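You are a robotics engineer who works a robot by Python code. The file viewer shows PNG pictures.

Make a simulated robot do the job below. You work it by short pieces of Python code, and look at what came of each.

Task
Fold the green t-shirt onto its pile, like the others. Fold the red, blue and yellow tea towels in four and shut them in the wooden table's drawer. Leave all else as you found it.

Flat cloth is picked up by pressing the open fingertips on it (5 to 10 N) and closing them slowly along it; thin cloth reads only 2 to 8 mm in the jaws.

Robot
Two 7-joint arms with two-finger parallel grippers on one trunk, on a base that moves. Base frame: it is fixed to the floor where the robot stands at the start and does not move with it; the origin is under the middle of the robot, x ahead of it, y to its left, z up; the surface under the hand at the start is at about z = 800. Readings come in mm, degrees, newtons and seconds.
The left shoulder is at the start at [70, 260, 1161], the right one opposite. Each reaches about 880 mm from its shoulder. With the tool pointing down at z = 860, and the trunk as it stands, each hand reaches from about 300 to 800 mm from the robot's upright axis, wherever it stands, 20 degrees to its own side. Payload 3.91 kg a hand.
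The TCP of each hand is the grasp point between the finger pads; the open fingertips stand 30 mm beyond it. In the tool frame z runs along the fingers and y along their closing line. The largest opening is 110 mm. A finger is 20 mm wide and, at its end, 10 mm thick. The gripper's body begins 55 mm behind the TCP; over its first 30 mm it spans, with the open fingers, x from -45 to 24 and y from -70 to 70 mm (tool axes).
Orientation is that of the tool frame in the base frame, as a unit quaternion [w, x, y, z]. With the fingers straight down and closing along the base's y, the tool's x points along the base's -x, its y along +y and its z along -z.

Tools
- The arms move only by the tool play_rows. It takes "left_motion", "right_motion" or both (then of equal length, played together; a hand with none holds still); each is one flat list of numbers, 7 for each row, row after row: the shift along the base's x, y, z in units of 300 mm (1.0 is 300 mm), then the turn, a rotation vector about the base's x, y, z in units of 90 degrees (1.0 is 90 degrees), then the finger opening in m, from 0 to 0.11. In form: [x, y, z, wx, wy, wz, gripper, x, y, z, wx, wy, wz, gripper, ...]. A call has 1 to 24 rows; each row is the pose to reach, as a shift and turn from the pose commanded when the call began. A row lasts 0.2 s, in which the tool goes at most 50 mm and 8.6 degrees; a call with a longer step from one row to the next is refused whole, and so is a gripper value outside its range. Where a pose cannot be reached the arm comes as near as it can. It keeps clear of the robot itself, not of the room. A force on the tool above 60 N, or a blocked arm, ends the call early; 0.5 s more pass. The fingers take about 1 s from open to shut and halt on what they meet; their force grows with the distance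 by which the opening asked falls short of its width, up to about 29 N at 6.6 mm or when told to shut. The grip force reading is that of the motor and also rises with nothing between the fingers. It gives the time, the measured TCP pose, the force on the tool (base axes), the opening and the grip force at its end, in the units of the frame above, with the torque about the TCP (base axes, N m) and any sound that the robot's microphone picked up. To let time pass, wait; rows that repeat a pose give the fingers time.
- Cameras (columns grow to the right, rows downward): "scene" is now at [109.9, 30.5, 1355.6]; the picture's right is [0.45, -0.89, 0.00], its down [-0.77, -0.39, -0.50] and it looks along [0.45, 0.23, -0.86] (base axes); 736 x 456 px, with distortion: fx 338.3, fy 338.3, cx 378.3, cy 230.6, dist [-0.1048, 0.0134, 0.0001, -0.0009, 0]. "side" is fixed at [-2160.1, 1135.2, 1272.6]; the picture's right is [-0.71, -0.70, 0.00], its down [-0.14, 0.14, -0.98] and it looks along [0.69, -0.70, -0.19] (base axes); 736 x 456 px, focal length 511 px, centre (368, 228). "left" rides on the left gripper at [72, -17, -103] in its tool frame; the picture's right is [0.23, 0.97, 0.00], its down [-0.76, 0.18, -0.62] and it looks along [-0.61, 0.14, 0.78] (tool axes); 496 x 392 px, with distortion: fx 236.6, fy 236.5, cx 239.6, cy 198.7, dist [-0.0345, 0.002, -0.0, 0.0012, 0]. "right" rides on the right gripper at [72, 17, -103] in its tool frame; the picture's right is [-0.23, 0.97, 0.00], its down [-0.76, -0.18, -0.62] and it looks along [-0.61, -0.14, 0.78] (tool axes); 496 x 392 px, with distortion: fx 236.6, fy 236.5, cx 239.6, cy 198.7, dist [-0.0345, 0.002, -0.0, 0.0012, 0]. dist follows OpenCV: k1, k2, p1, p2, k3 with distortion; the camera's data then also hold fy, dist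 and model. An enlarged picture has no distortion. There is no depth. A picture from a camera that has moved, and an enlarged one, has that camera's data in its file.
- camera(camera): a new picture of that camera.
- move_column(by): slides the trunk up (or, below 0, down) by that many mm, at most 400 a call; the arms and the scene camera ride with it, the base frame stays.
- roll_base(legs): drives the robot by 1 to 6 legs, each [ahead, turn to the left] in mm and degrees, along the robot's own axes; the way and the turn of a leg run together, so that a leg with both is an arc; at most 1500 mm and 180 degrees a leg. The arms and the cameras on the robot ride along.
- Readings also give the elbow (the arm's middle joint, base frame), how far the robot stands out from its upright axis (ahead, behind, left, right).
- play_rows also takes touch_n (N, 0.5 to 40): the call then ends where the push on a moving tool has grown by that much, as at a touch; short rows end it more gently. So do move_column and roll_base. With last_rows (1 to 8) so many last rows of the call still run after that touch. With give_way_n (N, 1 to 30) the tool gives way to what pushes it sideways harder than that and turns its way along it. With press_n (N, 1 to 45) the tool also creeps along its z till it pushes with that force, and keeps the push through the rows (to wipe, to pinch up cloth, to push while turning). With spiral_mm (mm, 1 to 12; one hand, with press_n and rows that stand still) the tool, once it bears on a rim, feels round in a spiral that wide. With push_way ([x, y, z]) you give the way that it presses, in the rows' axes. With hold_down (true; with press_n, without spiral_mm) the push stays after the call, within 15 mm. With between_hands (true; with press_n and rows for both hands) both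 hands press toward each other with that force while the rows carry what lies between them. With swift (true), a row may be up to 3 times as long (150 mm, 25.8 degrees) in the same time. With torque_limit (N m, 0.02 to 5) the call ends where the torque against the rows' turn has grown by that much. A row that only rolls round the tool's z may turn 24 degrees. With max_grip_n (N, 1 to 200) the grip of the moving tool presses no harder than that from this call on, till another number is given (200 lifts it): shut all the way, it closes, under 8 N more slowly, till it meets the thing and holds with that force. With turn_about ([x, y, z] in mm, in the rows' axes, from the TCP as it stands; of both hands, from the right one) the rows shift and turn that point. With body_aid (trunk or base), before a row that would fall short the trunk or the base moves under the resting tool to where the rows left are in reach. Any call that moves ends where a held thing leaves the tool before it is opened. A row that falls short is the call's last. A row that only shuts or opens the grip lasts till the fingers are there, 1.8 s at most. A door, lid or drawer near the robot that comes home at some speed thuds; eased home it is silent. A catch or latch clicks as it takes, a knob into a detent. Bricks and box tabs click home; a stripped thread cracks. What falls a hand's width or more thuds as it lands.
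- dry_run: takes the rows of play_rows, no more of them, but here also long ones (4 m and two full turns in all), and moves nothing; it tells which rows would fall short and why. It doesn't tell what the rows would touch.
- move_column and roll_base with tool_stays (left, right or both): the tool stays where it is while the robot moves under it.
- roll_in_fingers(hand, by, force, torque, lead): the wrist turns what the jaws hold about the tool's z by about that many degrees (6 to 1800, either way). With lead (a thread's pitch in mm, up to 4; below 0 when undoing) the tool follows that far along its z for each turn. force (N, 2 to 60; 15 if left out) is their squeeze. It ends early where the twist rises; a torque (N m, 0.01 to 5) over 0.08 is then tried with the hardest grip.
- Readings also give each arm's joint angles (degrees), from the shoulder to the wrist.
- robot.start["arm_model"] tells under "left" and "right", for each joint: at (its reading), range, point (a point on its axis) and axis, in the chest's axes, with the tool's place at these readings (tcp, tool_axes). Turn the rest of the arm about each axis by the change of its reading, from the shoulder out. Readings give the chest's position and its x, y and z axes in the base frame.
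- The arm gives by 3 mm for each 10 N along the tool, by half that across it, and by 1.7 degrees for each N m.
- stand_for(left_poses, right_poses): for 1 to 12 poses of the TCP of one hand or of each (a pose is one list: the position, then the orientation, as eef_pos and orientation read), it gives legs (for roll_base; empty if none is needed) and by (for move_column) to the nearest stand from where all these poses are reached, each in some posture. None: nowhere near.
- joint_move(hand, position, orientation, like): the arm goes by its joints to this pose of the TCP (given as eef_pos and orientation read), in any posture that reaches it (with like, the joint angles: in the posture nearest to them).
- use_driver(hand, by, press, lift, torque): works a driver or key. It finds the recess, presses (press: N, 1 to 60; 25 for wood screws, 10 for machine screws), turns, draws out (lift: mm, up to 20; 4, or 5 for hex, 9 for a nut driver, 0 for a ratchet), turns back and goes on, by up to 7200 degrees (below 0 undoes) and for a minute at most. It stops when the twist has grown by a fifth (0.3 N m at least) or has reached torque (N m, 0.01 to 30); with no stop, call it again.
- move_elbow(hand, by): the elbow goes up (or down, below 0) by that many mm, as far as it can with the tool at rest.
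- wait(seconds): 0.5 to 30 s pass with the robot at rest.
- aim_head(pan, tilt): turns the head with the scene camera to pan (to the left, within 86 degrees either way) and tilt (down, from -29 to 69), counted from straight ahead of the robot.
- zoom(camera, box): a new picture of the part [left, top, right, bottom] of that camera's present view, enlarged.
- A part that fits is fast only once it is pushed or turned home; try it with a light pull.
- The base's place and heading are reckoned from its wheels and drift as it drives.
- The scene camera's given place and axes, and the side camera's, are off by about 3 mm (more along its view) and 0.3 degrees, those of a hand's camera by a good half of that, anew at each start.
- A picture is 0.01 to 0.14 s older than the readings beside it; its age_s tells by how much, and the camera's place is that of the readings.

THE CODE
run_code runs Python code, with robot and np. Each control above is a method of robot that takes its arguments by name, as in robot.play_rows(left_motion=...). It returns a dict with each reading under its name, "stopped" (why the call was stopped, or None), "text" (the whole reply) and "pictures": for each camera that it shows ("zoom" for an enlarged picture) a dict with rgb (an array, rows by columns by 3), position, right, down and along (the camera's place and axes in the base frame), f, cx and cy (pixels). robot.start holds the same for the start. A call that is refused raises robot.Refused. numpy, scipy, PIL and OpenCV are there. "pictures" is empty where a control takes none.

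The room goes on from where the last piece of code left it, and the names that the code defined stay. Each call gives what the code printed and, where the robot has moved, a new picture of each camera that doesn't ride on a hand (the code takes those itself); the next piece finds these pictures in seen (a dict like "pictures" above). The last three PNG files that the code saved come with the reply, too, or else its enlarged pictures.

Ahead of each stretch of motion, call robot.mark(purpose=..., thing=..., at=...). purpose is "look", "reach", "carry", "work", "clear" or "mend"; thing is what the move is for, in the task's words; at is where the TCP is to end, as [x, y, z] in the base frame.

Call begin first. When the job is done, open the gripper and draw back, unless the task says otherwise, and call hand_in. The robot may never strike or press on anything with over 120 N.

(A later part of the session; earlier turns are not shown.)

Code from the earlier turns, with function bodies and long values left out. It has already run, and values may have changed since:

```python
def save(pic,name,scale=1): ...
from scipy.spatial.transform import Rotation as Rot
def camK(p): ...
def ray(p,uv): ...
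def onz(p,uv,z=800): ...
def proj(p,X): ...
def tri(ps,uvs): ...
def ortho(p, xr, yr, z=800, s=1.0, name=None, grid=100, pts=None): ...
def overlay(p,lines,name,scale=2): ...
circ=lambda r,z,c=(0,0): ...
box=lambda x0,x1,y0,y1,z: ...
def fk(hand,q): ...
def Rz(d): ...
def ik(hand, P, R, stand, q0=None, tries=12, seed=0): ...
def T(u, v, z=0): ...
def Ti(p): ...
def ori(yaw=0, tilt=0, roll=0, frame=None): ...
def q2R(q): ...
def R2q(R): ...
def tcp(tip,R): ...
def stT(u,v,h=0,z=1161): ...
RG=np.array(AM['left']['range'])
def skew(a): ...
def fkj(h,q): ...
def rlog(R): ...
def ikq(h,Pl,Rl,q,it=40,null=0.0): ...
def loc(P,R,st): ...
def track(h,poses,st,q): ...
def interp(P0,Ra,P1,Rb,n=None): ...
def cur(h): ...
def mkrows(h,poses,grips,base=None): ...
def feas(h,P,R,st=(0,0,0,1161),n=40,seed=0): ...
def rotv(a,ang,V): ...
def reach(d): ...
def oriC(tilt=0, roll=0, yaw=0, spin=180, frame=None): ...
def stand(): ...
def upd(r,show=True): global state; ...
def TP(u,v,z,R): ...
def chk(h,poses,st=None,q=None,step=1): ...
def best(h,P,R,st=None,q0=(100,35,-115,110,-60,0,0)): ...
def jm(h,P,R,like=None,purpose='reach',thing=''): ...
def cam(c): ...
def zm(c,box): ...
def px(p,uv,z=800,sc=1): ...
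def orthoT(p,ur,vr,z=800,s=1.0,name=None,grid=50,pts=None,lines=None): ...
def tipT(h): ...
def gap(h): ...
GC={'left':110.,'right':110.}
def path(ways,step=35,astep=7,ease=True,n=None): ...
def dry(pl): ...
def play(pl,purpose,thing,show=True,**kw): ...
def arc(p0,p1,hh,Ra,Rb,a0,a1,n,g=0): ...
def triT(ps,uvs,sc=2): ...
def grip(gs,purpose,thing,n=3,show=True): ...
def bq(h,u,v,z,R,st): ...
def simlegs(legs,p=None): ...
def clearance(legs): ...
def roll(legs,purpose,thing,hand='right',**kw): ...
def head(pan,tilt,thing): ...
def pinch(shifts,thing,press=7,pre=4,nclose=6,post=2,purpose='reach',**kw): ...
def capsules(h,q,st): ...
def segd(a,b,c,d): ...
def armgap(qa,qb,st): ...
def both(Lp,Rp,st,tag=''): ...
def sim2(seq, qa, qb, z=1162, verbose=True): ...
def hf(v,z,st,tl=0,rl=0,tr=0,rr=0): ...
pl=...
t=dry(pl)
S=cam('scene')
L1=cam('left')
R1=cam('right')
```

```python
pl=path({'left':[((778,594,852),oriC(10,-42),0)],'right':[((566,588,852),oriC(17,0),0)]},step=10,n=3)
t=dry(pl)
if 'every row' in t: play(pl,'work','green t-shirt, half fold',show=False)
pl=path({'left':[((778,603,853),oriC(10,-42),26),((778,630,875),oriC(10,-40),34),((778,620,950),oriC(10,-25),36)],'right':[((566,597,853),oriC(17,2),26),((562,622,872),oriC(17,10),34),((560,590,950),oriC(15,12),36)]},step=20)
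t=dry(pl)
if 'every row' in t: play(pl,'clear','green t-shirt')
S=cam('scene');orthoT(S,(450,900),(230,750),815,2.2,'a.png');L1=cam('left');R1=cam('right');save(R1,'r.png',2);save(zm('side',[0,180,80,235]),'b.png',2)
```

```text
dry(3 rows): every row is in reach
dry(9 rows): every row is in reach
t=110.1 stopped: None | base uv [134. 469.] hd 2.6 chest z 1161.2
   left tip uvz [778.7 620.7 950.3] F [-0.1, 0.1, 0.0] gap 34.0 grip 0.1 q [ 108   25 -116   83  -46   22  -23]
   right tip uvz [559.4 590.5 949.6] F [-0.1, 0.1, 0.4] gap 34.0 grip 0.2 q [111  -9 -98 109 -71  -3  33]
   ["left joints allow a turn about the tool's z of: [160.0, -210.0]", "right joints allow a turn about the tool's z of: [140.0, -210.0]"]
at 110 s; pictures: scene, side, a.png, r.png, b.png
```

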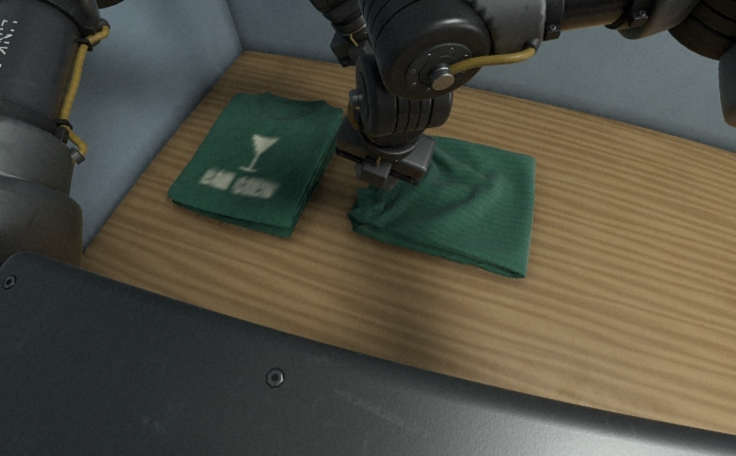

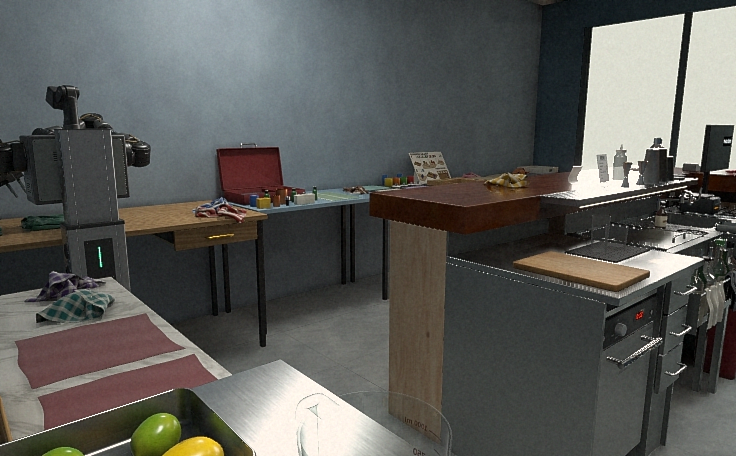

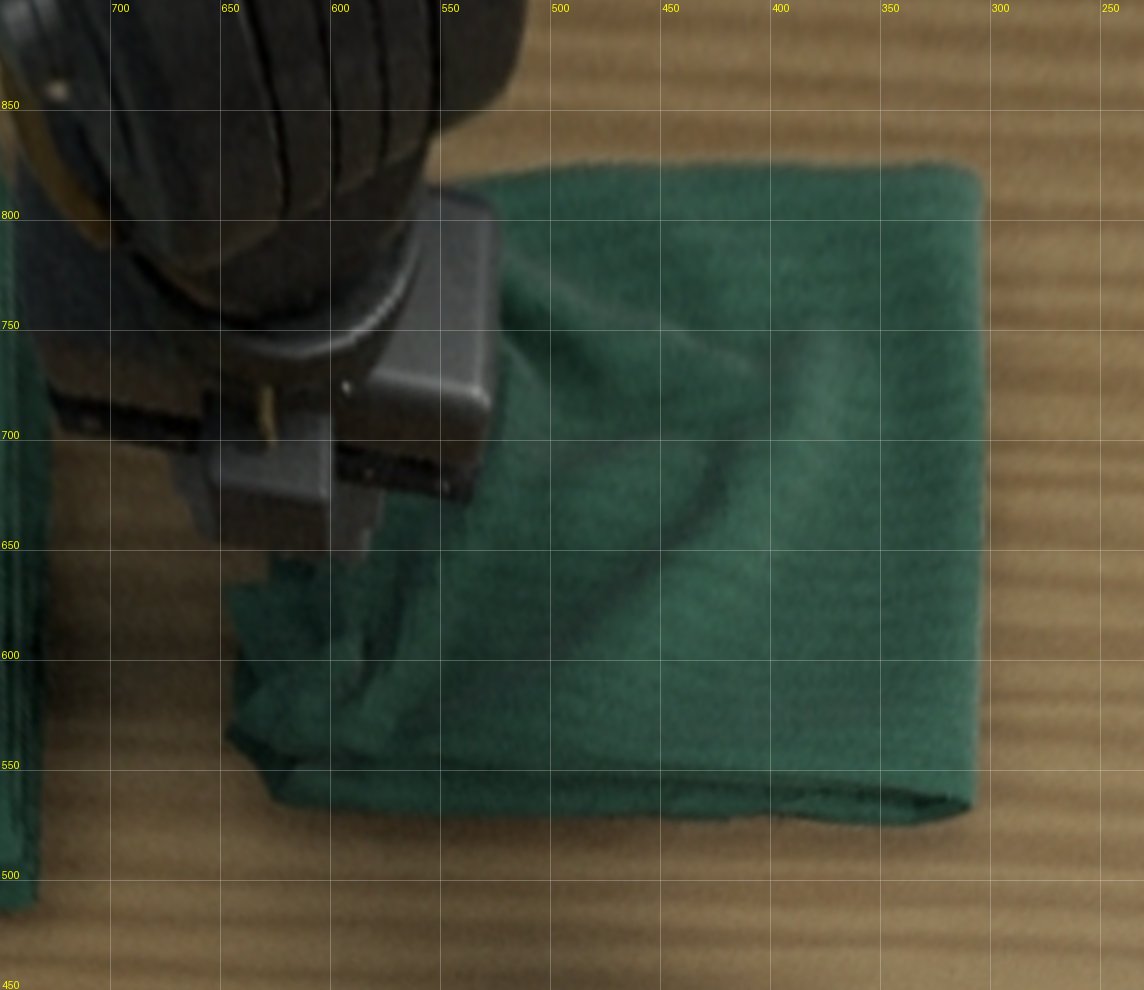

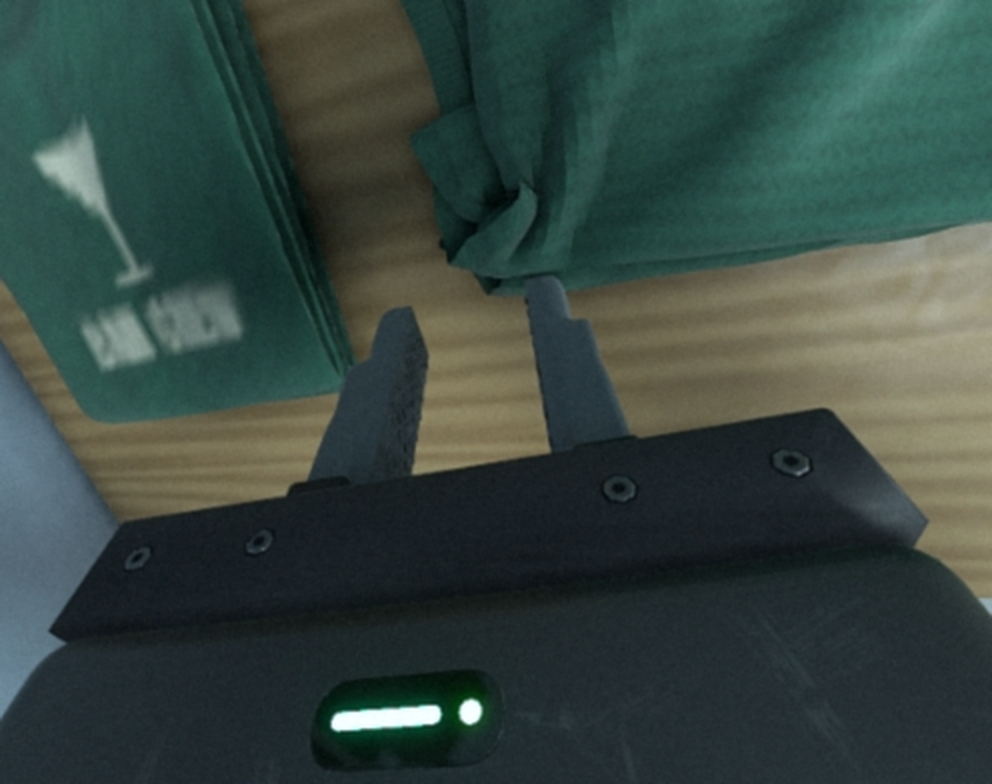

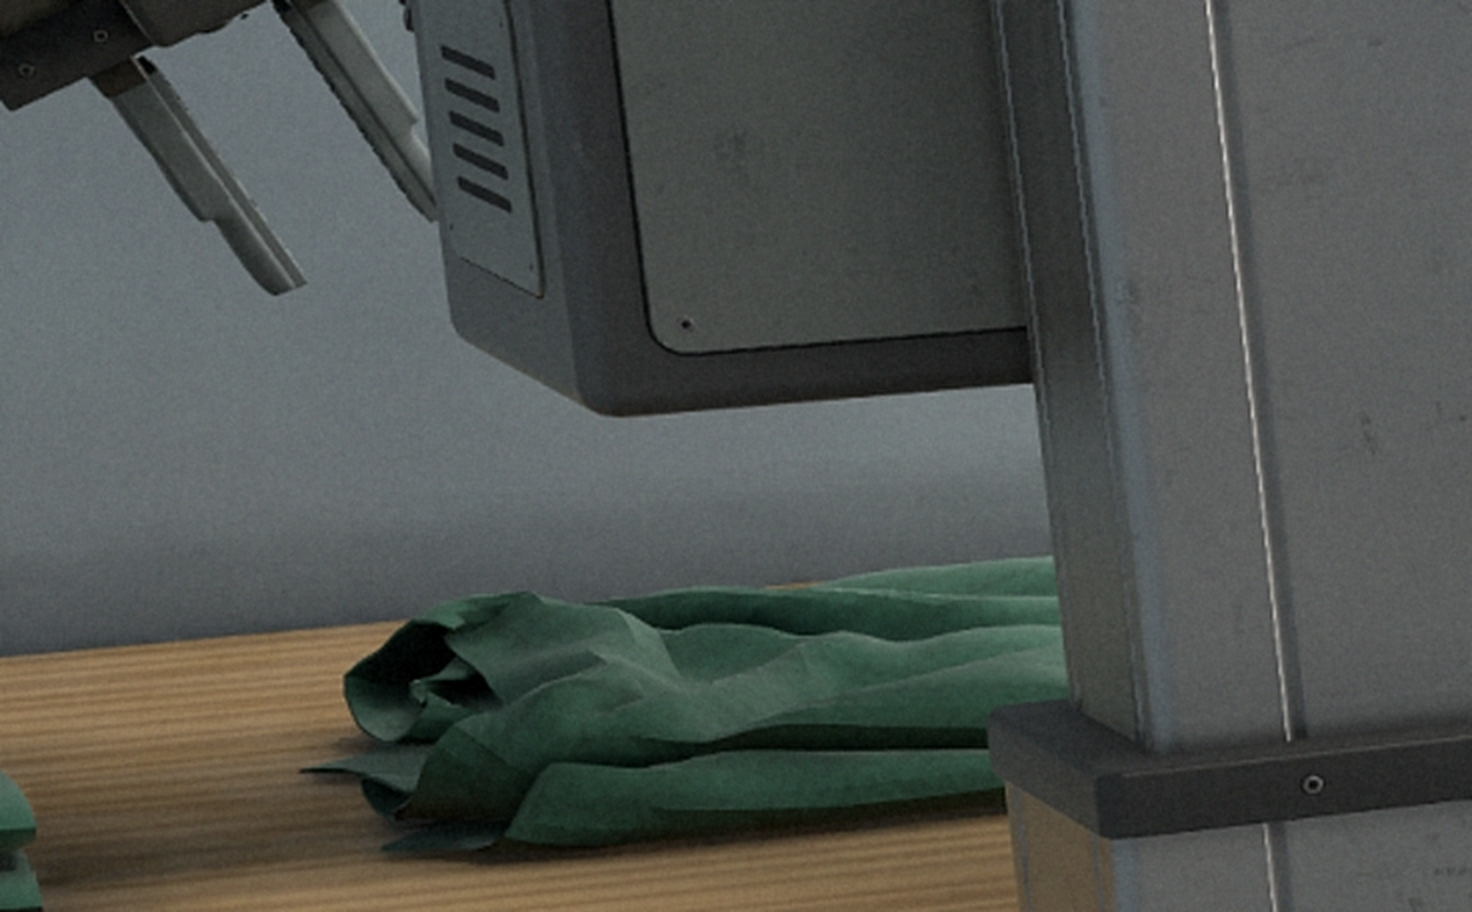

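```python
save(zm('left',[100,0,400,230]),'l.png',2);orthoT(L1,(600,900),(300,750),825,2.5,'a.png');orthoT(R1,(450,750),(300,750),825,2.5,'b.png')
```

```text
at 110 s; pictures: l.png, a.png, b.png
```

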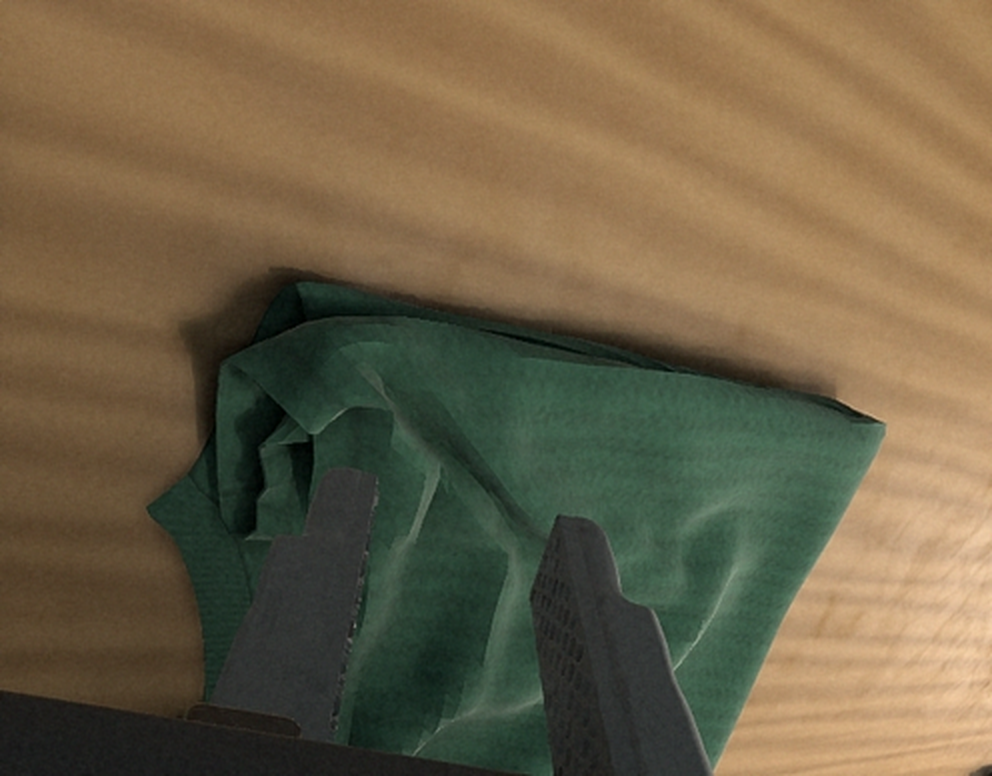

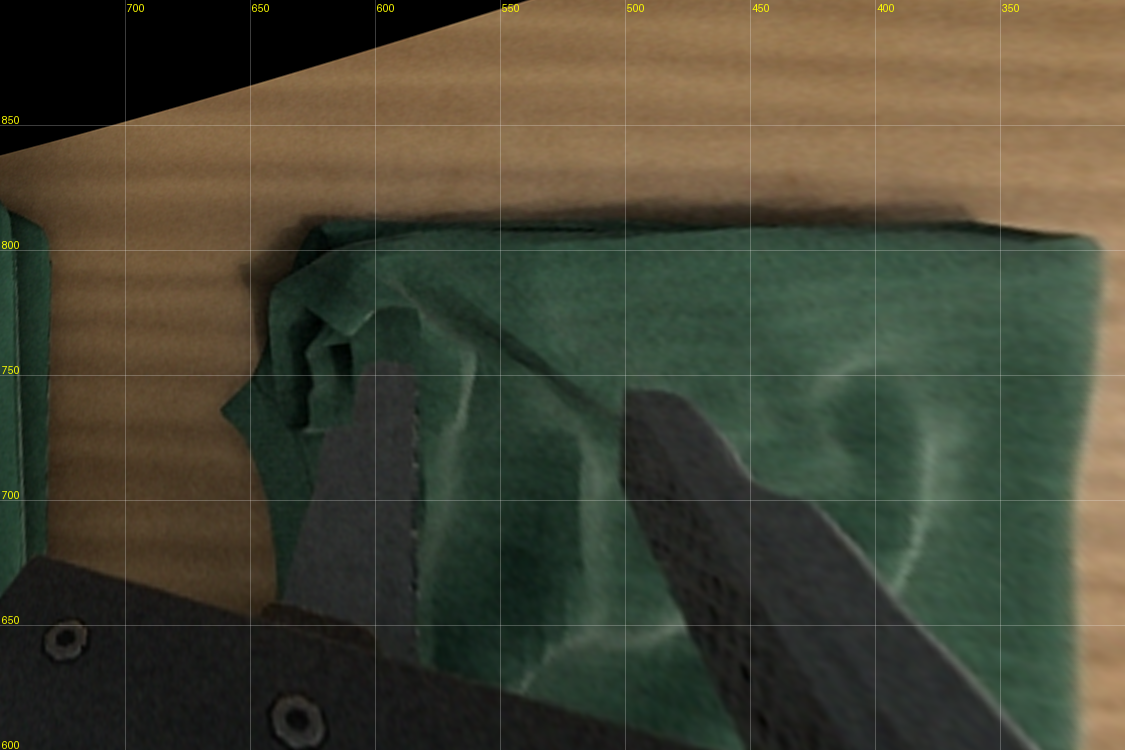

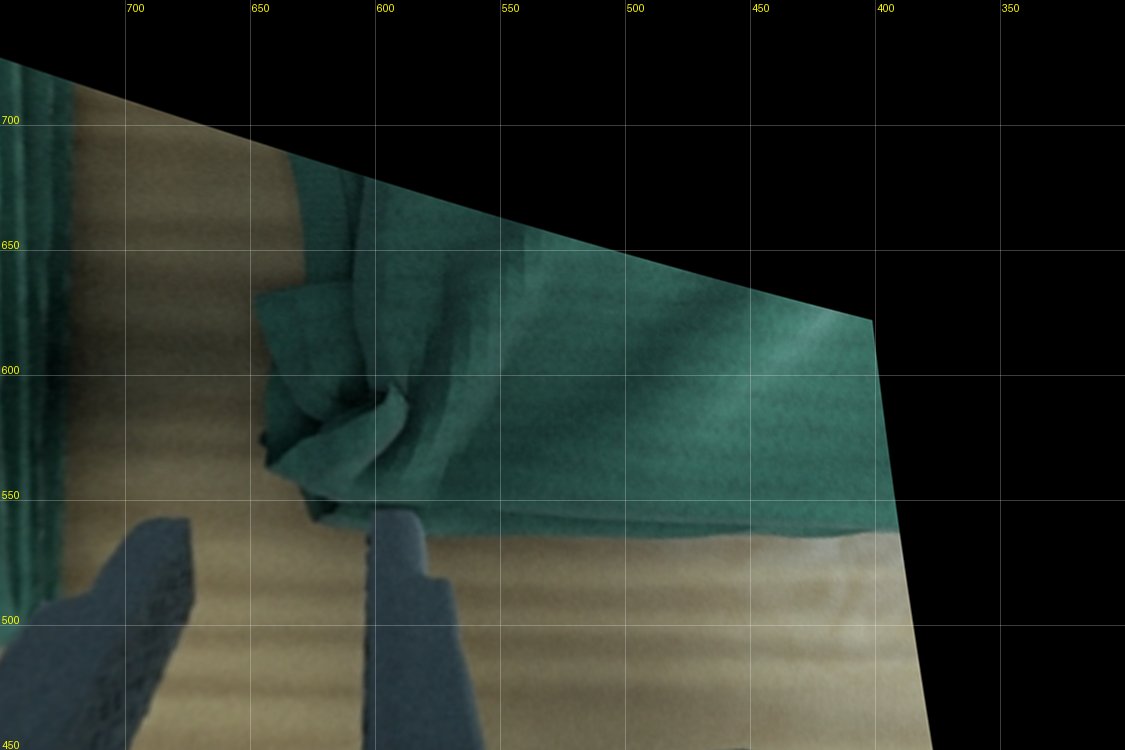

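```python
def wallgap(q,st,h='left'):
    return round(1130-max(max(Ti(a)[1],Ti(b)[1])+r for a,b,r in capsules(h,q,st)))
def both(Lp,Rp,st,tag='',z=1162,pr=True):
    s=stT(*st,z);a=bq('left',*Lp,s);b=bq('right',*Rp,s);g=armgap(a[1],b[1],s);w=wallgap(a[1],s)
    if pr: print(tag,np.round(st).astype(int),'L',float(a[0]),a[1],'R',float(b[0]),b[1],'gap',g,'wall',w)
    return a[0],b[0],g,w
for st in [(134,469,-15),(134,469,-22),(188,444,-25),(170,455,-22)]:
    both((775,330,810,oriC(12)),(570,330,810,oriC(12)),st,'pinch')
def lay(u,z,t,st,tag,zc,rl=0,rr=0): return both((u,972,z,oriC(t,rl)),(u,768,z,oriC(t,rr)),st,tag,zc)
for st in [(215,600,25),(215,560,30),(215,520,35),(230,600,15),(230,640,10)]:
    lay(890,1170,40,st,'start',1320,15,15)
    for d in (0,120,200):
        s2=tuple(simlegs([[-d,0]],st)[-1]);lay(515,872,35,s2,'   end d%d'%d,1320,10,20)
```

```text
pinch [134 469 -15] L 0.1 [91, -7, -112, 51, -70, 3, -14] R 0.0 [97, 2, -113, 110, -66, -13, 2] gap 59 wall 376
pinch [134 469 -22] L 0.0 [93, 5, -113, 67, -69, 0, -5] R 0.0 [96, -5, -112, 103, -66, -11, -5] gap 59 wall 394
pinch [188 444 -25] L 0.0 [97, 13, -115, 90, -69, -5, 12] R 0.1 [97, -11, -112, 110, -67, -13, 5] gap 61 wall 428
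pinch [170 455 -22] L 0.0 [95, 7, -114, 80, -69, -3, 5] R 0.0 [97, -7, -112, 110, -66, -13, 4] gap 54 wall 408
start [215 600  25] L 0.0 [105, 6, -104, 67, -59, -16, -60] R 0.0 [115, 13, -113, 95, -70, -20, 22] gap 38 wall 48
   end d0 [215 600  25] L 0.0 [56, 47, -100, 129, -37, -70, -72] R 50.7 [79, -20, -129, 114, -81, -49, 83] gap 60 wall -116
   end d120 [106 549  25] L 0.0 [67, 41, -101, 110, -37, -52, -74] R 0.2 [80, -19, -128, 99, -81, -48, 71] gap 53 wall -59
   end d200 [ 34 515  25] L 0.0 [70, 36, -102, 94, -35, -40, -78] R 0.1 [71, -5, -107, 86, -73, -57, 32] gap 52 wall -10
start [215 560  30] L 0.0 [103, 1, -103, 56, -56, -11, -70] R 0.0 [115, 13, -115, 94, -71, -19, 25] gap 33 wall 93
   end d0 [215 560  30] L 0.0 [59, 47, -100, 124, -31, -60, -83] R 48.0 [79, -20, -128, 110, -81, -46, 83] gap 53 wall -83
   end d120 [111 500  30] L 0.0 [68, 40, -101, 103, -33, -43, -83] R 0.2 [79, -19, -125, 92, -81, -46, 69] gap 47 wall -15
   end d200 [ 42 460  30] L 0.0 [71, 34, -102, 85, -32, -31, -86] R 0.1 [70, -7, -105, 78, -73, -56, 32] gap 57 wall 41
start [215 520  35] L 0.1 [101, -6, -104, 39, -52, -2, -80] R 0.0 [115, 14, -117, 92, -72, -18, 27] gap 44 wall 89
   end d0 [215 520  35] L 0.0 [62, 46, -100, 117, -30, -51, -88] R 43.7 [80, -20, -127, 105, -81, -43, 84] gap 56 wall -44
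   end d120 [117 451  35] L 0.0 [70, 37, -101, 94, -31, -34, -90] R 0.1 [78, -18, -122, 85, -81, -45, 65] gap 49 wall 36
   end d200 [ 51 405  35] L 0.0 [73, 30, -102, 74, -30, -21, -93] R 0.1 [70, -9, -103, 70, -72, -55, 28] gap 59 wall 80
start [230 600  15] L 0.0 [108, 23, -107, 87, -64, -21, -49] R 0.0 [112, 1, -109, 85, -68, -19, 15] gap 47 wall 3
   end d0 [230 600  15] L 0.2 [70, 37, -127, 137, -80, -82, 1] R 52.2 [71, -20, -123, 109, -81, -58, 64] gap 66 wall -68
   end d120 [114 569  15] L 0.0 [62, 52, -101, 120, -35, -60, -70] R 0.9 [74, -20, -120, 95, -81, -54, 55] gap 50 wall -88
   end d200 [ 37 548  15] L 0.0 [67, 47, -101, 106, -36, -49, -71] R 0.1 [66, -7, -102, 84, -67, -61, 15] gap 57 wall -53
start [230 640  10] L 0.0 [111, 25, -110, 94, -67, -22, -38] R 0.0 [111, 1, -107, 86, -67, -19, 11] gap 45 wall -20
   end d0 [230 640  10] L 0.1 [50, 52, -107, 140, -43, -88, -50] R 50.5 [71, -20, -125, 113, -81, -60, 64] gap 62 wall -139
   end d120 [112 619  10] L 0.0 [63, 48, -103, 125, -51, -68, -46] R 0.2 [75, -18, -122, 101, -81, -57, 56] gap 52 wall -109
   end d200 [ 33 605  10] L 0.0 [67, 45, -102, 112, -44, -57, -56] R 0.1 [66, -3, -103, 91, -64, -63, 11] gap 51 wall -84
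at 110 s; pictures: none, as the robot has not moved
```

```python
def swivel(h,P,R,st):
    e,q=best(h,P,R,st)
    if e>2: return None
    Pl,Rl=loc(P,R,st);out=[q]
    for sg in (1,-1):
        qq=q.copy()
        for k in range(25):
            J=fkj(h,qq)[3];n=np.linalg.svd(J)[2][-1];n=n*np.sign(n[2])*sg
            q2=qq+n*5
            if (q2<RG[:,0]+3).any() or (q2>RG[:,1]-3).any(): break
            e,q2,_=ikq(h,Pl,Rl,q2,it=8)
            if e>2: break
            qq=q2;out.append(qq)
    return out
def rep(u,z,t,st,zc,tag,rl=0,rr=0,dv=100):
    a,b,g,w=both((u,870+dv,z,oriC(t,rl,spin=270)),(u,870-dv,z,oriC(t,rr,spin=270)),st,z=zc,pr=False)
    s=stT(*st,zc);sw=swivel('left',*TP(u,870+dv,z,oriC(t,rl,spin=270)),s)
    ws=[wallgap(q,s) for q in sw] if sw else [0]
    print(tag,np.round(st).astype(int),'err',round(a),round(b),'gap',g,'wall',w,(min(ws),max(ws)),'q7',bq('left',u,870+dv,z,oriC(t,rl,spin=270),s)[1][6],bq('right',u,870-dv,z,oriC(t,rr,spin=270),s)[1][6])
for zc in (1200,):
  for st in [(205,500,33),(205,470,33),(205,440,36)]:
    rep(885,1170,45,st,zc,'start',15,15)
    rep(700,1030,35,st,zc,'  mid',5,15)
    for lg in ([0,15],[-60,12],[-110,8]):
        s2=tuple(simlegs([lg],st)[-1]);rep(700,1030,35,s2,zc,'    mid2',10,15);rep(515,872,25,s2,zc,'    end',0,10)
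```

```text
start [205 500  33] err 0 0 gap 59 wall 84 (88, 88) q7 5 -69
  mid [205 500  33] err 0 0 gap 76 wall 15 (8, 70) q7 33 -31
    mid2 [205 500  48] err 0 0 gap 68 wall 79 (72, 81) q7 22 -15
    end [205 500  48] err 0 0 gap 77 wall -3 (-4, 46) q7 27 8
    mid2 [158 462  45] err 0 0 gap 70 wall 78 (81, 81) q7 11 -33
    end [158 462  45] err 0 0 gap 84 wall 32 (33, 60) q7 20 -10
    mid2 [117 434  41] err 0 0 gap 67 wall 82 (81, 81) q7 3 -49
    end [117 434  41] err 0 0 gap 85 wall 55 (60, 60) q7 15 -27
start [205 470  33] err 0 0 gap 56 wall 88 (88, 88) q7 1 -73
  mid [205 470  33] err 0 0 gap 83 wall 34 (31, 70) q7 28 -35
    mid2 [205 470  48] err 0 0 gap 68 wall 78 (81, 81) q7 17 -20
    end [205 470  48] err 0 0 gap 80 wall 23 (22, 60) q7 21 2
    mid2 [158 432  45] err 0 0 gap 63 wall 84 (81, 81) q7 6 -37
    end [158 432  45] err 0 0 gap 82 wall 57 (60, 60) q7 14 -16
    mid2 [117 404  41] err 0 0 gap 62 wall 84 (81, 81) q7 -2 -53
    end [117 404  41] err 0 0 gap 87 wall 53 (60, 60) q7 10 -33
start [205 440  36] err 0 0 gap 61 wall 83 (88, 88) q7 21 -73
  mid [205 440  36] err 0 0 gap 81 wall 67 (66, 70) q7 21 -36
    mid2 [205 440  51] err 0 0 gap 70 wall 77 (81, 81) q7 9 -21
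    end [205 440  51] err 0 0 gap 75 wall 61 (60, 60) q7 14 -1
    mid2 [160 400  48] err 0 0 gap 71 wall 77 (81, 81) q7 -2 -38
    end [160 400  48] err 0 0 gap 80 wall 60 (60, 60) q7 7 -19
    mid2 [121 369  44] err 0 0 gap 60 wall 84 (81, 81) q7 11 -55
    end [121 369  44] err 0 0 gap 83 wall 57 (60, 60) q7 2 -35
at 110 s; pictures: none, as the robot has not moved
```

```python
def pair(c,ang,sep,tl,rl=0,tr=None,rr=0,sp=0):
    # pair centre c (u,v,z); ang: heading of the 'ahead' direction; left hand is to the left of it. sp: spin
    d=np.array([-np.sin(np.radians(ang)),np.cos(np.radians(ang)),0])*sep/2
    return (np.array(c)+d,oriC(tl,rl,yaw=ang,spin=sp),np.array(c)-d,oriC(tl if tr is None else tr,rr,yaw=ang,spin=sp))
def RW(d,spin):
    # tool pointing down, leaned toward horizontal vector d (degrees, table frame), spun by 'spin' about the vertical
    a=np.linalg.norm(d);w=Rot.from_rotvec(np.radians(T(d[1],-d[0],0))).as_matrix()
    return w@oriC(0,spin=spin)
print(RW((30,0),180)[:,2],oriC(30)[:,2],RW((0,30),180)[:,2])
def E(c,ang,dl,dr,st,sep=205):
    d=np.array([np.cos(np.radians(ang)),np.sin(np.radians(ang)),0])*sep/2
    return (np.array(c)+d,RW(dl,180+ang),np.array(c)-d,RW(dr,180+ang),st)
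A=(202,437,-25)
seq=[E((672,330,810),0,(12,0),(12,0),(*A,1162)),E((672,370,950),0,(18,-10),(15,10),(*A,1162)),E((690,380,1140),0,(28,-18),(22,10),(*A,1162)),E((690,380,1210),0,(28,-18),(22,10),(*A,1232))]
def rot(e,dh,st):
    c=np.array([st[0],st[1],0]);M=Rz(dh);return (c+M@(e[0]-c),M@e[1],c+M@(e[2]-c),M@e[3],(st[0],st[1],st[2]+dh,e[4][3]))
seq+=[rot(seq[-1],d,A) for d in (20,40,60)];print(np.round(seq[-1][0]),np.round(seq[-1][2]))
B=(202,437,35,1232);C=(202,437,50,1232)
seq+=[E((720,860,1210),80,(35,10),(30,22),B),E((885,870,1200),90,(45,15),(45,15),B),E((880,870,1165),90,(45,15),(45,15),B),E((700,870,1030),90,(38,5),(38,15),B),E((700,870,1030),90,(38,5),(38,15),C),E((515,870,872),90,(30,0),(30,10),C)]
qa=best('left',*TP(*seq[0][0],seq[0][1]),st=stT(*A))[1];qb=best('right',*TP(*seq[0][2],seq[0][3]),st=stT(*A))[1]
_=sim2(seq,qa,qb)
```

```text
[ 0.49773973 -0.04748853 -0.8660254 ] [ 0.49773973 -0.04748853 -0.8660254 ] [ 0.04748853  0.49773973 -0.8660254 ]
[ 547.  920. 1210.] [ 444.  742. 1210.]
0 errL 0 errR 0 gap 56 [ 114   27 -112  117  -69   -6   23] [114  -7 -98 121 -62  -2  15]
1 errL 0 errR 0 gap 57 [ 136   32 -108  117  -71    5   20] [137  -2 -88 112 -62  19  12]
2 errL 0 errR 0 gap 57 [ 137   32 -109  117  -70    6   20] [138  -2 -89 112 -60  20  12]
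3 errL 0 errR 0 gap 55 [ 137   32 -109  117  -70    6   20] [138  -2 -89 112 -60  20  12]
4 errL 0 errR 0 gap 55 [ 137   32 -109  117  -70    6   20] [138  -2 -89 112 -60  20  12]
5 errL 0 errR 0 gap 55 [ 137   32 -109  117  -70    6   20] [138  -2 -89 112 -60  20  12]
6 errL 0 errR 0 gap 59 [ 121   15 -108   69  -62    9   14] [ 137    2 -113   98  -65    6  -39]
7 errL 0 errR 0 gap 57 [ 108  -12 -132   15  -42   30   20] [ 125    0 -122   70  -67   -4  -76]
8 errL 0 errR 0 gap 58 [ 107   -6 -116   27  -46   13   13] [ 119    2 -116   72  -72  -12  -76]
9 errL 0 errR 0 gap 62 [ 97  30 -97  87 -54 -12  20] [ 115  -10 -118   97  -76  -15  -39]
10 errL 0 errR 0 gap 86 [ 95   6 -94  64 -52  -4   8] [ 121    2 -127  115  -75  -14  -22]
11 errL 0 errR 2 gap 86 [ 80  30 -95  94 -51 -15   7] [  99  -20 -124  106  -81  -14   -3]
at 110 s; pictures: none, as the robot has not moved
```

```python
legs=[[0,-27.6],[72,0]];clearance(legs)
roll(legs,'reach','green t-shirt, folded')
pl=path({'left':[((776,322,870),oriC(12),42)],'right':[((570,322,870),oriC(12),42)]},step=30)
t=dry(pl)
if 'every row' in t: play(pl,'reach','green t-shirt, folded')
L1=cam('left');R1=cam('right');save(L1,'l.png',2);save(R1,'r.png',2)
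S=cam('scene');orthoT(S,(450,900),(230,750),820,2.2,'a.png')
```

```text
end [198.8 438.4 -25.1] column (array([-66., 353.]), array([199., 639.])) arms (array([441., 106.]), array([842., 881.]))
t=113.1 stopped: None | base uv [201. 443.] hd -24.4 chest z 1161.2
   left tip uvz [839.4 282.9 951. ] F [-0.6, 0.1, 0.3] gap 34.0 grip 0.1 q [ 108   25 -116   83  -46   22  -23]
   right tip uvz [631.  356.  950.6] F [0.2, 0.5, 0.5] gap 34.0 grip 0.1 q [111  -9 -98 109 -71  -3  33]
dry(8 rows): every row is in reach
t=115.2 stopped: None | base uv [200. 443.] hd -24.4 chest z 1161.2
   left tip uvz [776.6 321.8 868.9] F [0.0, 0.0, -0.5] gap 41.2 grip 0.1 q [ 106   11 -119   95  -67    2   18]
   right tip uvz [570.9 321.7 869.4] F [0.3, 0.5, 0.5] gap 40.8 grip 0.1 q [ 105   -9 -106  117  -70   -7   11]
   ["left joints allow a turn about the tool's z of: [200.0, -160.0]", "right joints allow a turn about the tool's z of: [160.0, -180.0]"]
at 115 s; pictures: scene, side, l.png, r.png, a.png
```

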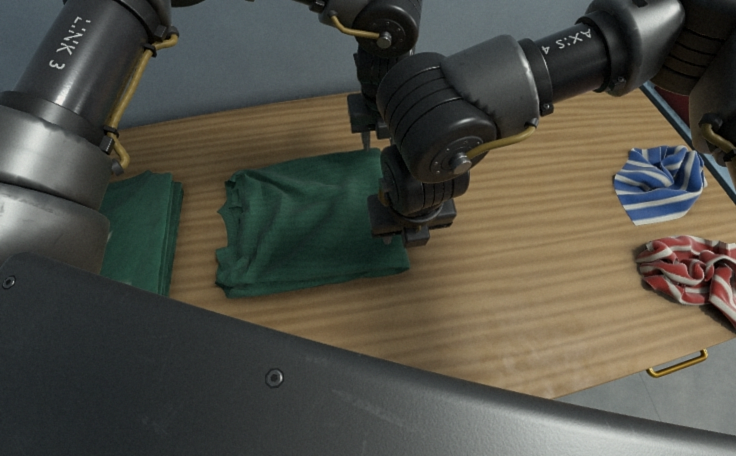

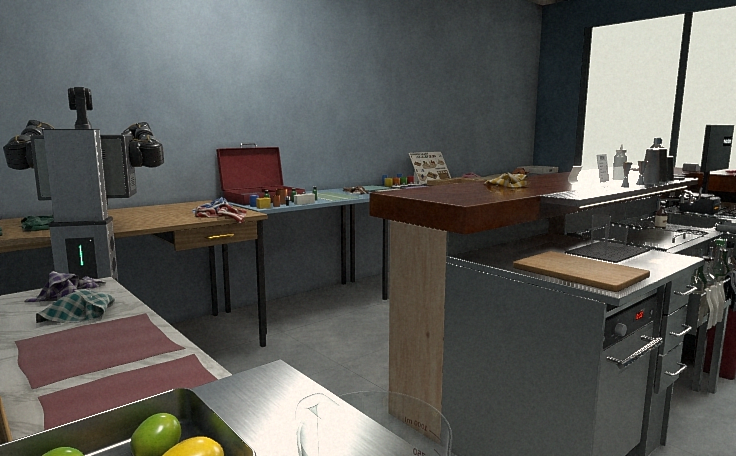

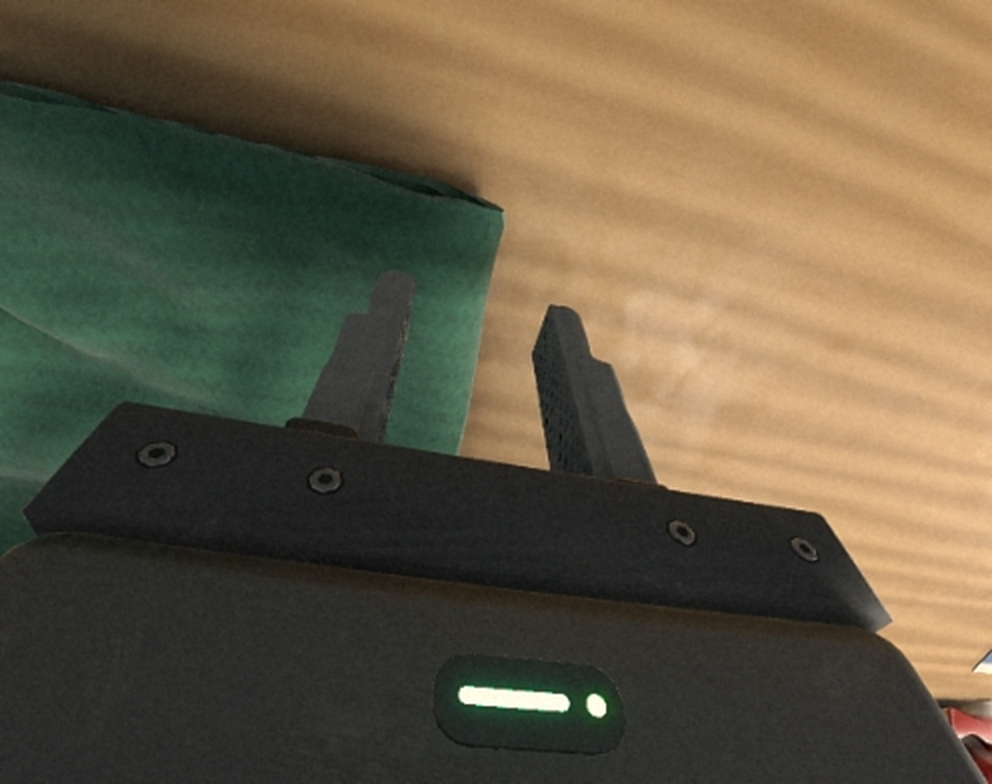

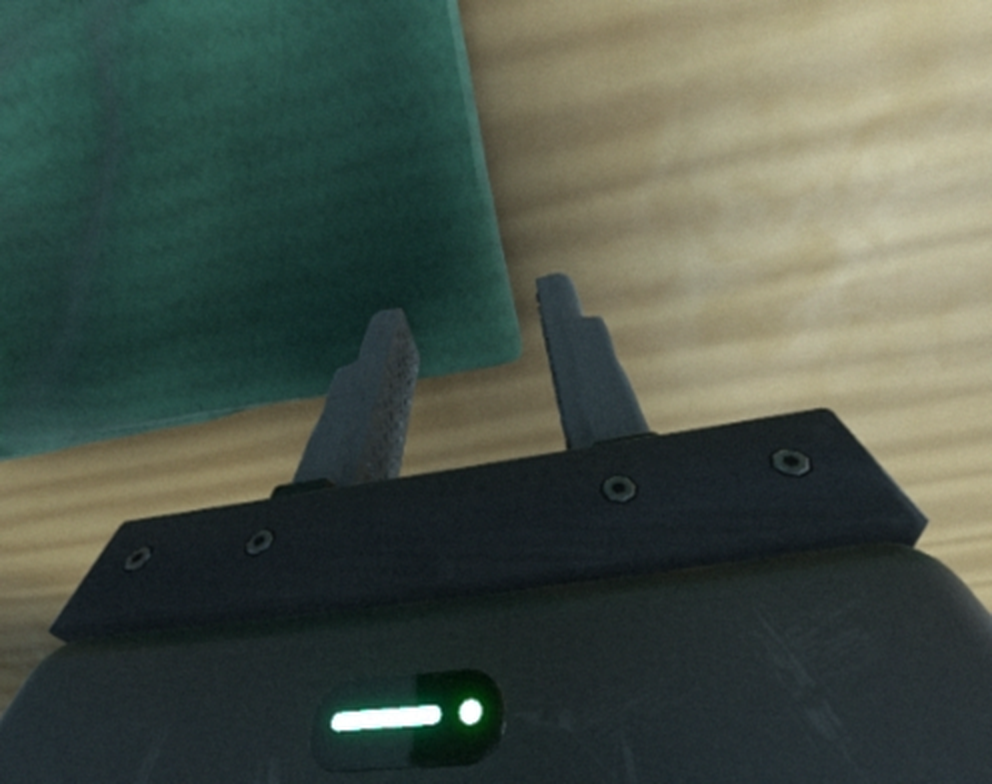

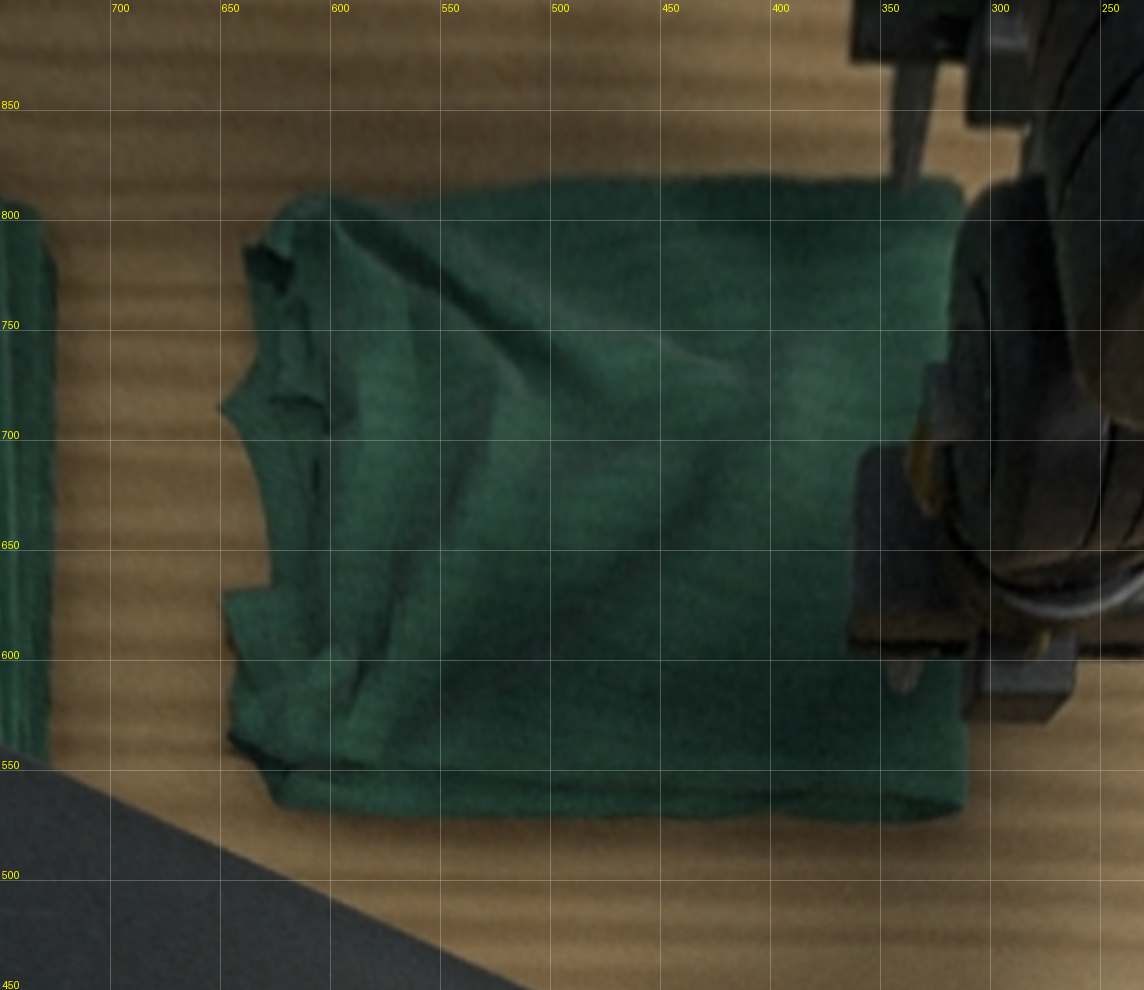

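```python
nl=px(L1,[(503,210),(490,290),(463,452)],816,2);nr=px(R1,[(457,0),(503,240),(522,350)],816,2);print(nl,nr)
vl=nl[1,1]+17;vr=nr[1,1]+17
GC['left']=GC['right']=42
pl=path({'left':[((777,vl,840),oriC(12,7),42),((777,vl,814),oriC(12,7),42)],'right':[((568,vr,840),oriC(12,7),42),((568,vr,814),oriC(12,7),42)]},step=16)
t=dry(pl)
if 'every row' in t:
    play(pl,'reach','green t-shirt, folded',show=False)
    r=pinch({'left':(0,16),'right':(0,16)},'green t-shirt, folded',press=7,nclose=8,pre=5)
save(zm('left',[120,40,380,240]),'l.png',2);save(zm('right',[100,40,360,240]),'r.png',2)
```

```text
[[806.6 316.4 816. ]
 [774.5 313.8 816. ]
 [692.5 307.7 816. ]] [[666.  310.  816. ]
 [585.6 311.1 816. ]
 [537.4 312.5 816. ]]
dry(6 rows): every row is in reach
t=120.1 stopped: None | base uv [200. 443.] hd -24.4 chest z 1161.1
   left tip uvz [776.7 344.6 809.2] F [-0.4, -2.2, 6.0] gap 8.4 grip 25.8 q [ 101    7 -124   90  -67    1   16]
   right tip uvz [567.6 342.8 809.9] F [1.3, -1.9, 6.9] gap 7.6 grip 20.5 q [  95   -7 -110  115  -64  -17    6]
   ["left joints allow a turn about the tool's z of: [190.0, -160.0]", "right joints allow a turn about the tool's z of: [170.0, -180.0]"]
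at 121 s; pictures: scene, side, l.png, r.png
```

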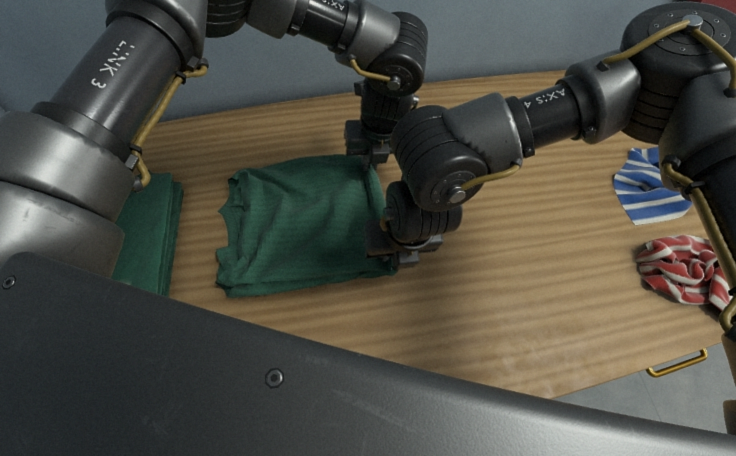

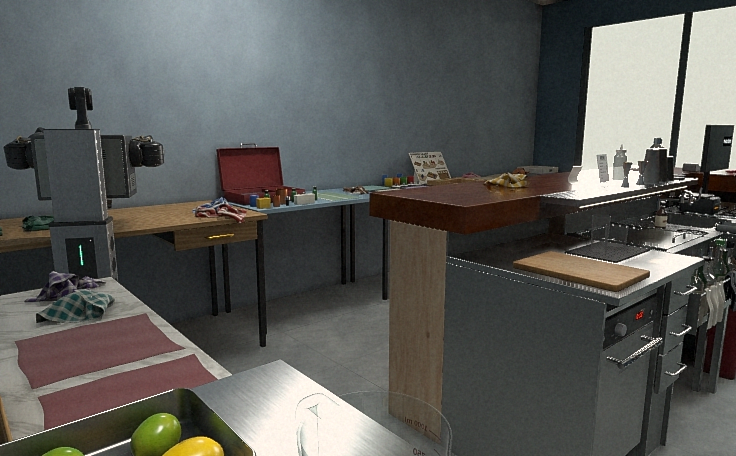

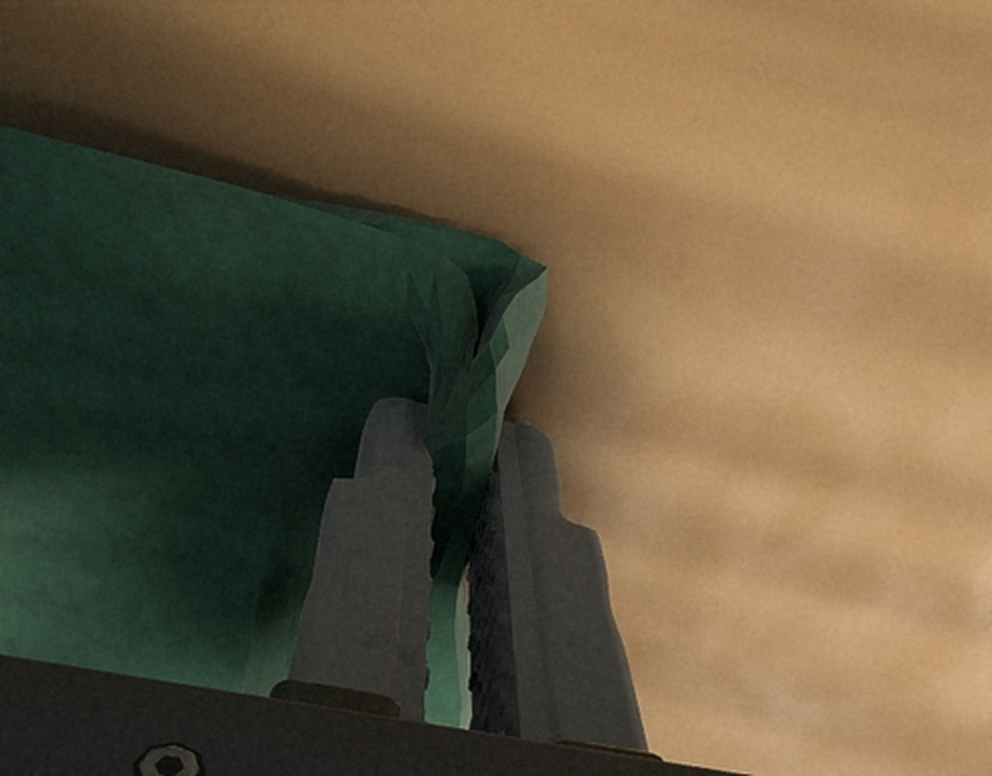

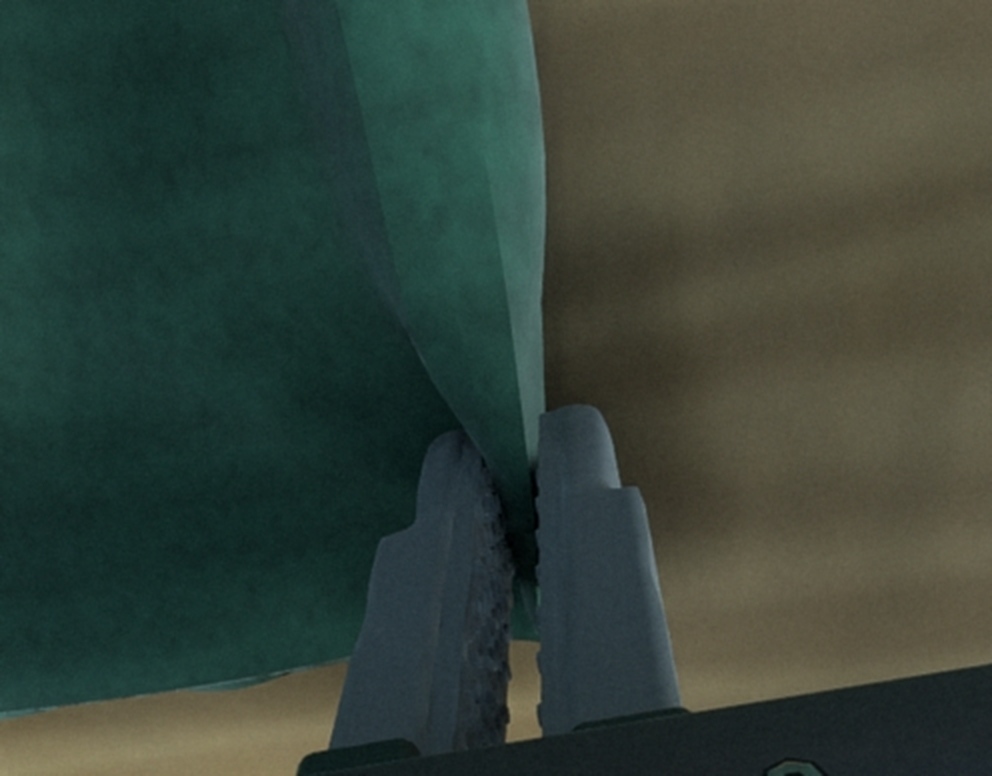

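```python
def W2(entries,g=0):
    return {'left':[(e[0],e[1],g) for e in entries],'right':[(e[2],e[3],g) for e in entries]}
def column(by,purpose,thing,**kw):
    robot.mark(purpose=purpose,thing=thing,at=[float(a) for a in cur('right')[0]+np.array([0,0,0 if kw else by])])
    return upd(robot.move_column(by=by,**kw))
pl=path(W2([E((672,360,860),0,(13,0),(13,5),None,209),E((672,380,960),0,(18,-8),(15,10),None,209),E((690,385,1140),0,(28,-18),(22,10),None,209)]),step=30)
t=dry(pl)
if 'every row' in t:
    play(pl,'carry','green t-shirt')
    column(70,'carry','green t-shirt')
save(zm('scene',[200,0,600,300]),'a.png',2);save(zm('side',[0,100,200,240]),'b.png',2)
```

```text
dry(14 rows): every row is in reach
t=128.0 stopped: None | base uv [200. 443.] hd -24.4 chest z 1162.0
   left tip uvz [ 795.1  386.7 1136.8] F [-0.3, 0.4, -0.9] gap 8.0 grip 24.6 q [ 136   32 -108  116  -71    5   19]
   right tip uvz [ 586.2  386.1 1137.5] F [1.0, 0.2, -0.6] gap 6.8 grip 19.0 q [132  -2 -82 112 -69  17  11]
   ["left joints allow a turn about the tool's z of: [190.0, -150.0]", "right joints allow a turn about the tool's z of: [160.0, -190.0]"]
t=129.4 stopped: None | base uv [200. 443.] hd -24.4 chest z 1231.3
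   left tip uvz [ 795.6  386.9 1205.4] F [-0.1, 0.0, -0.8] gap 8.0 grip 25.0 q [ 136   32 -109  116  -70    5   19]
   right tip uvz [ 586.8  386.1 1206.7] F [0.7, 0.1, -0.5] gap 6.8 grip 19.4 q [132  -2 -82 112 -69  18  11]
at 130 s; pictures: scene, side, a.png, b.png
```

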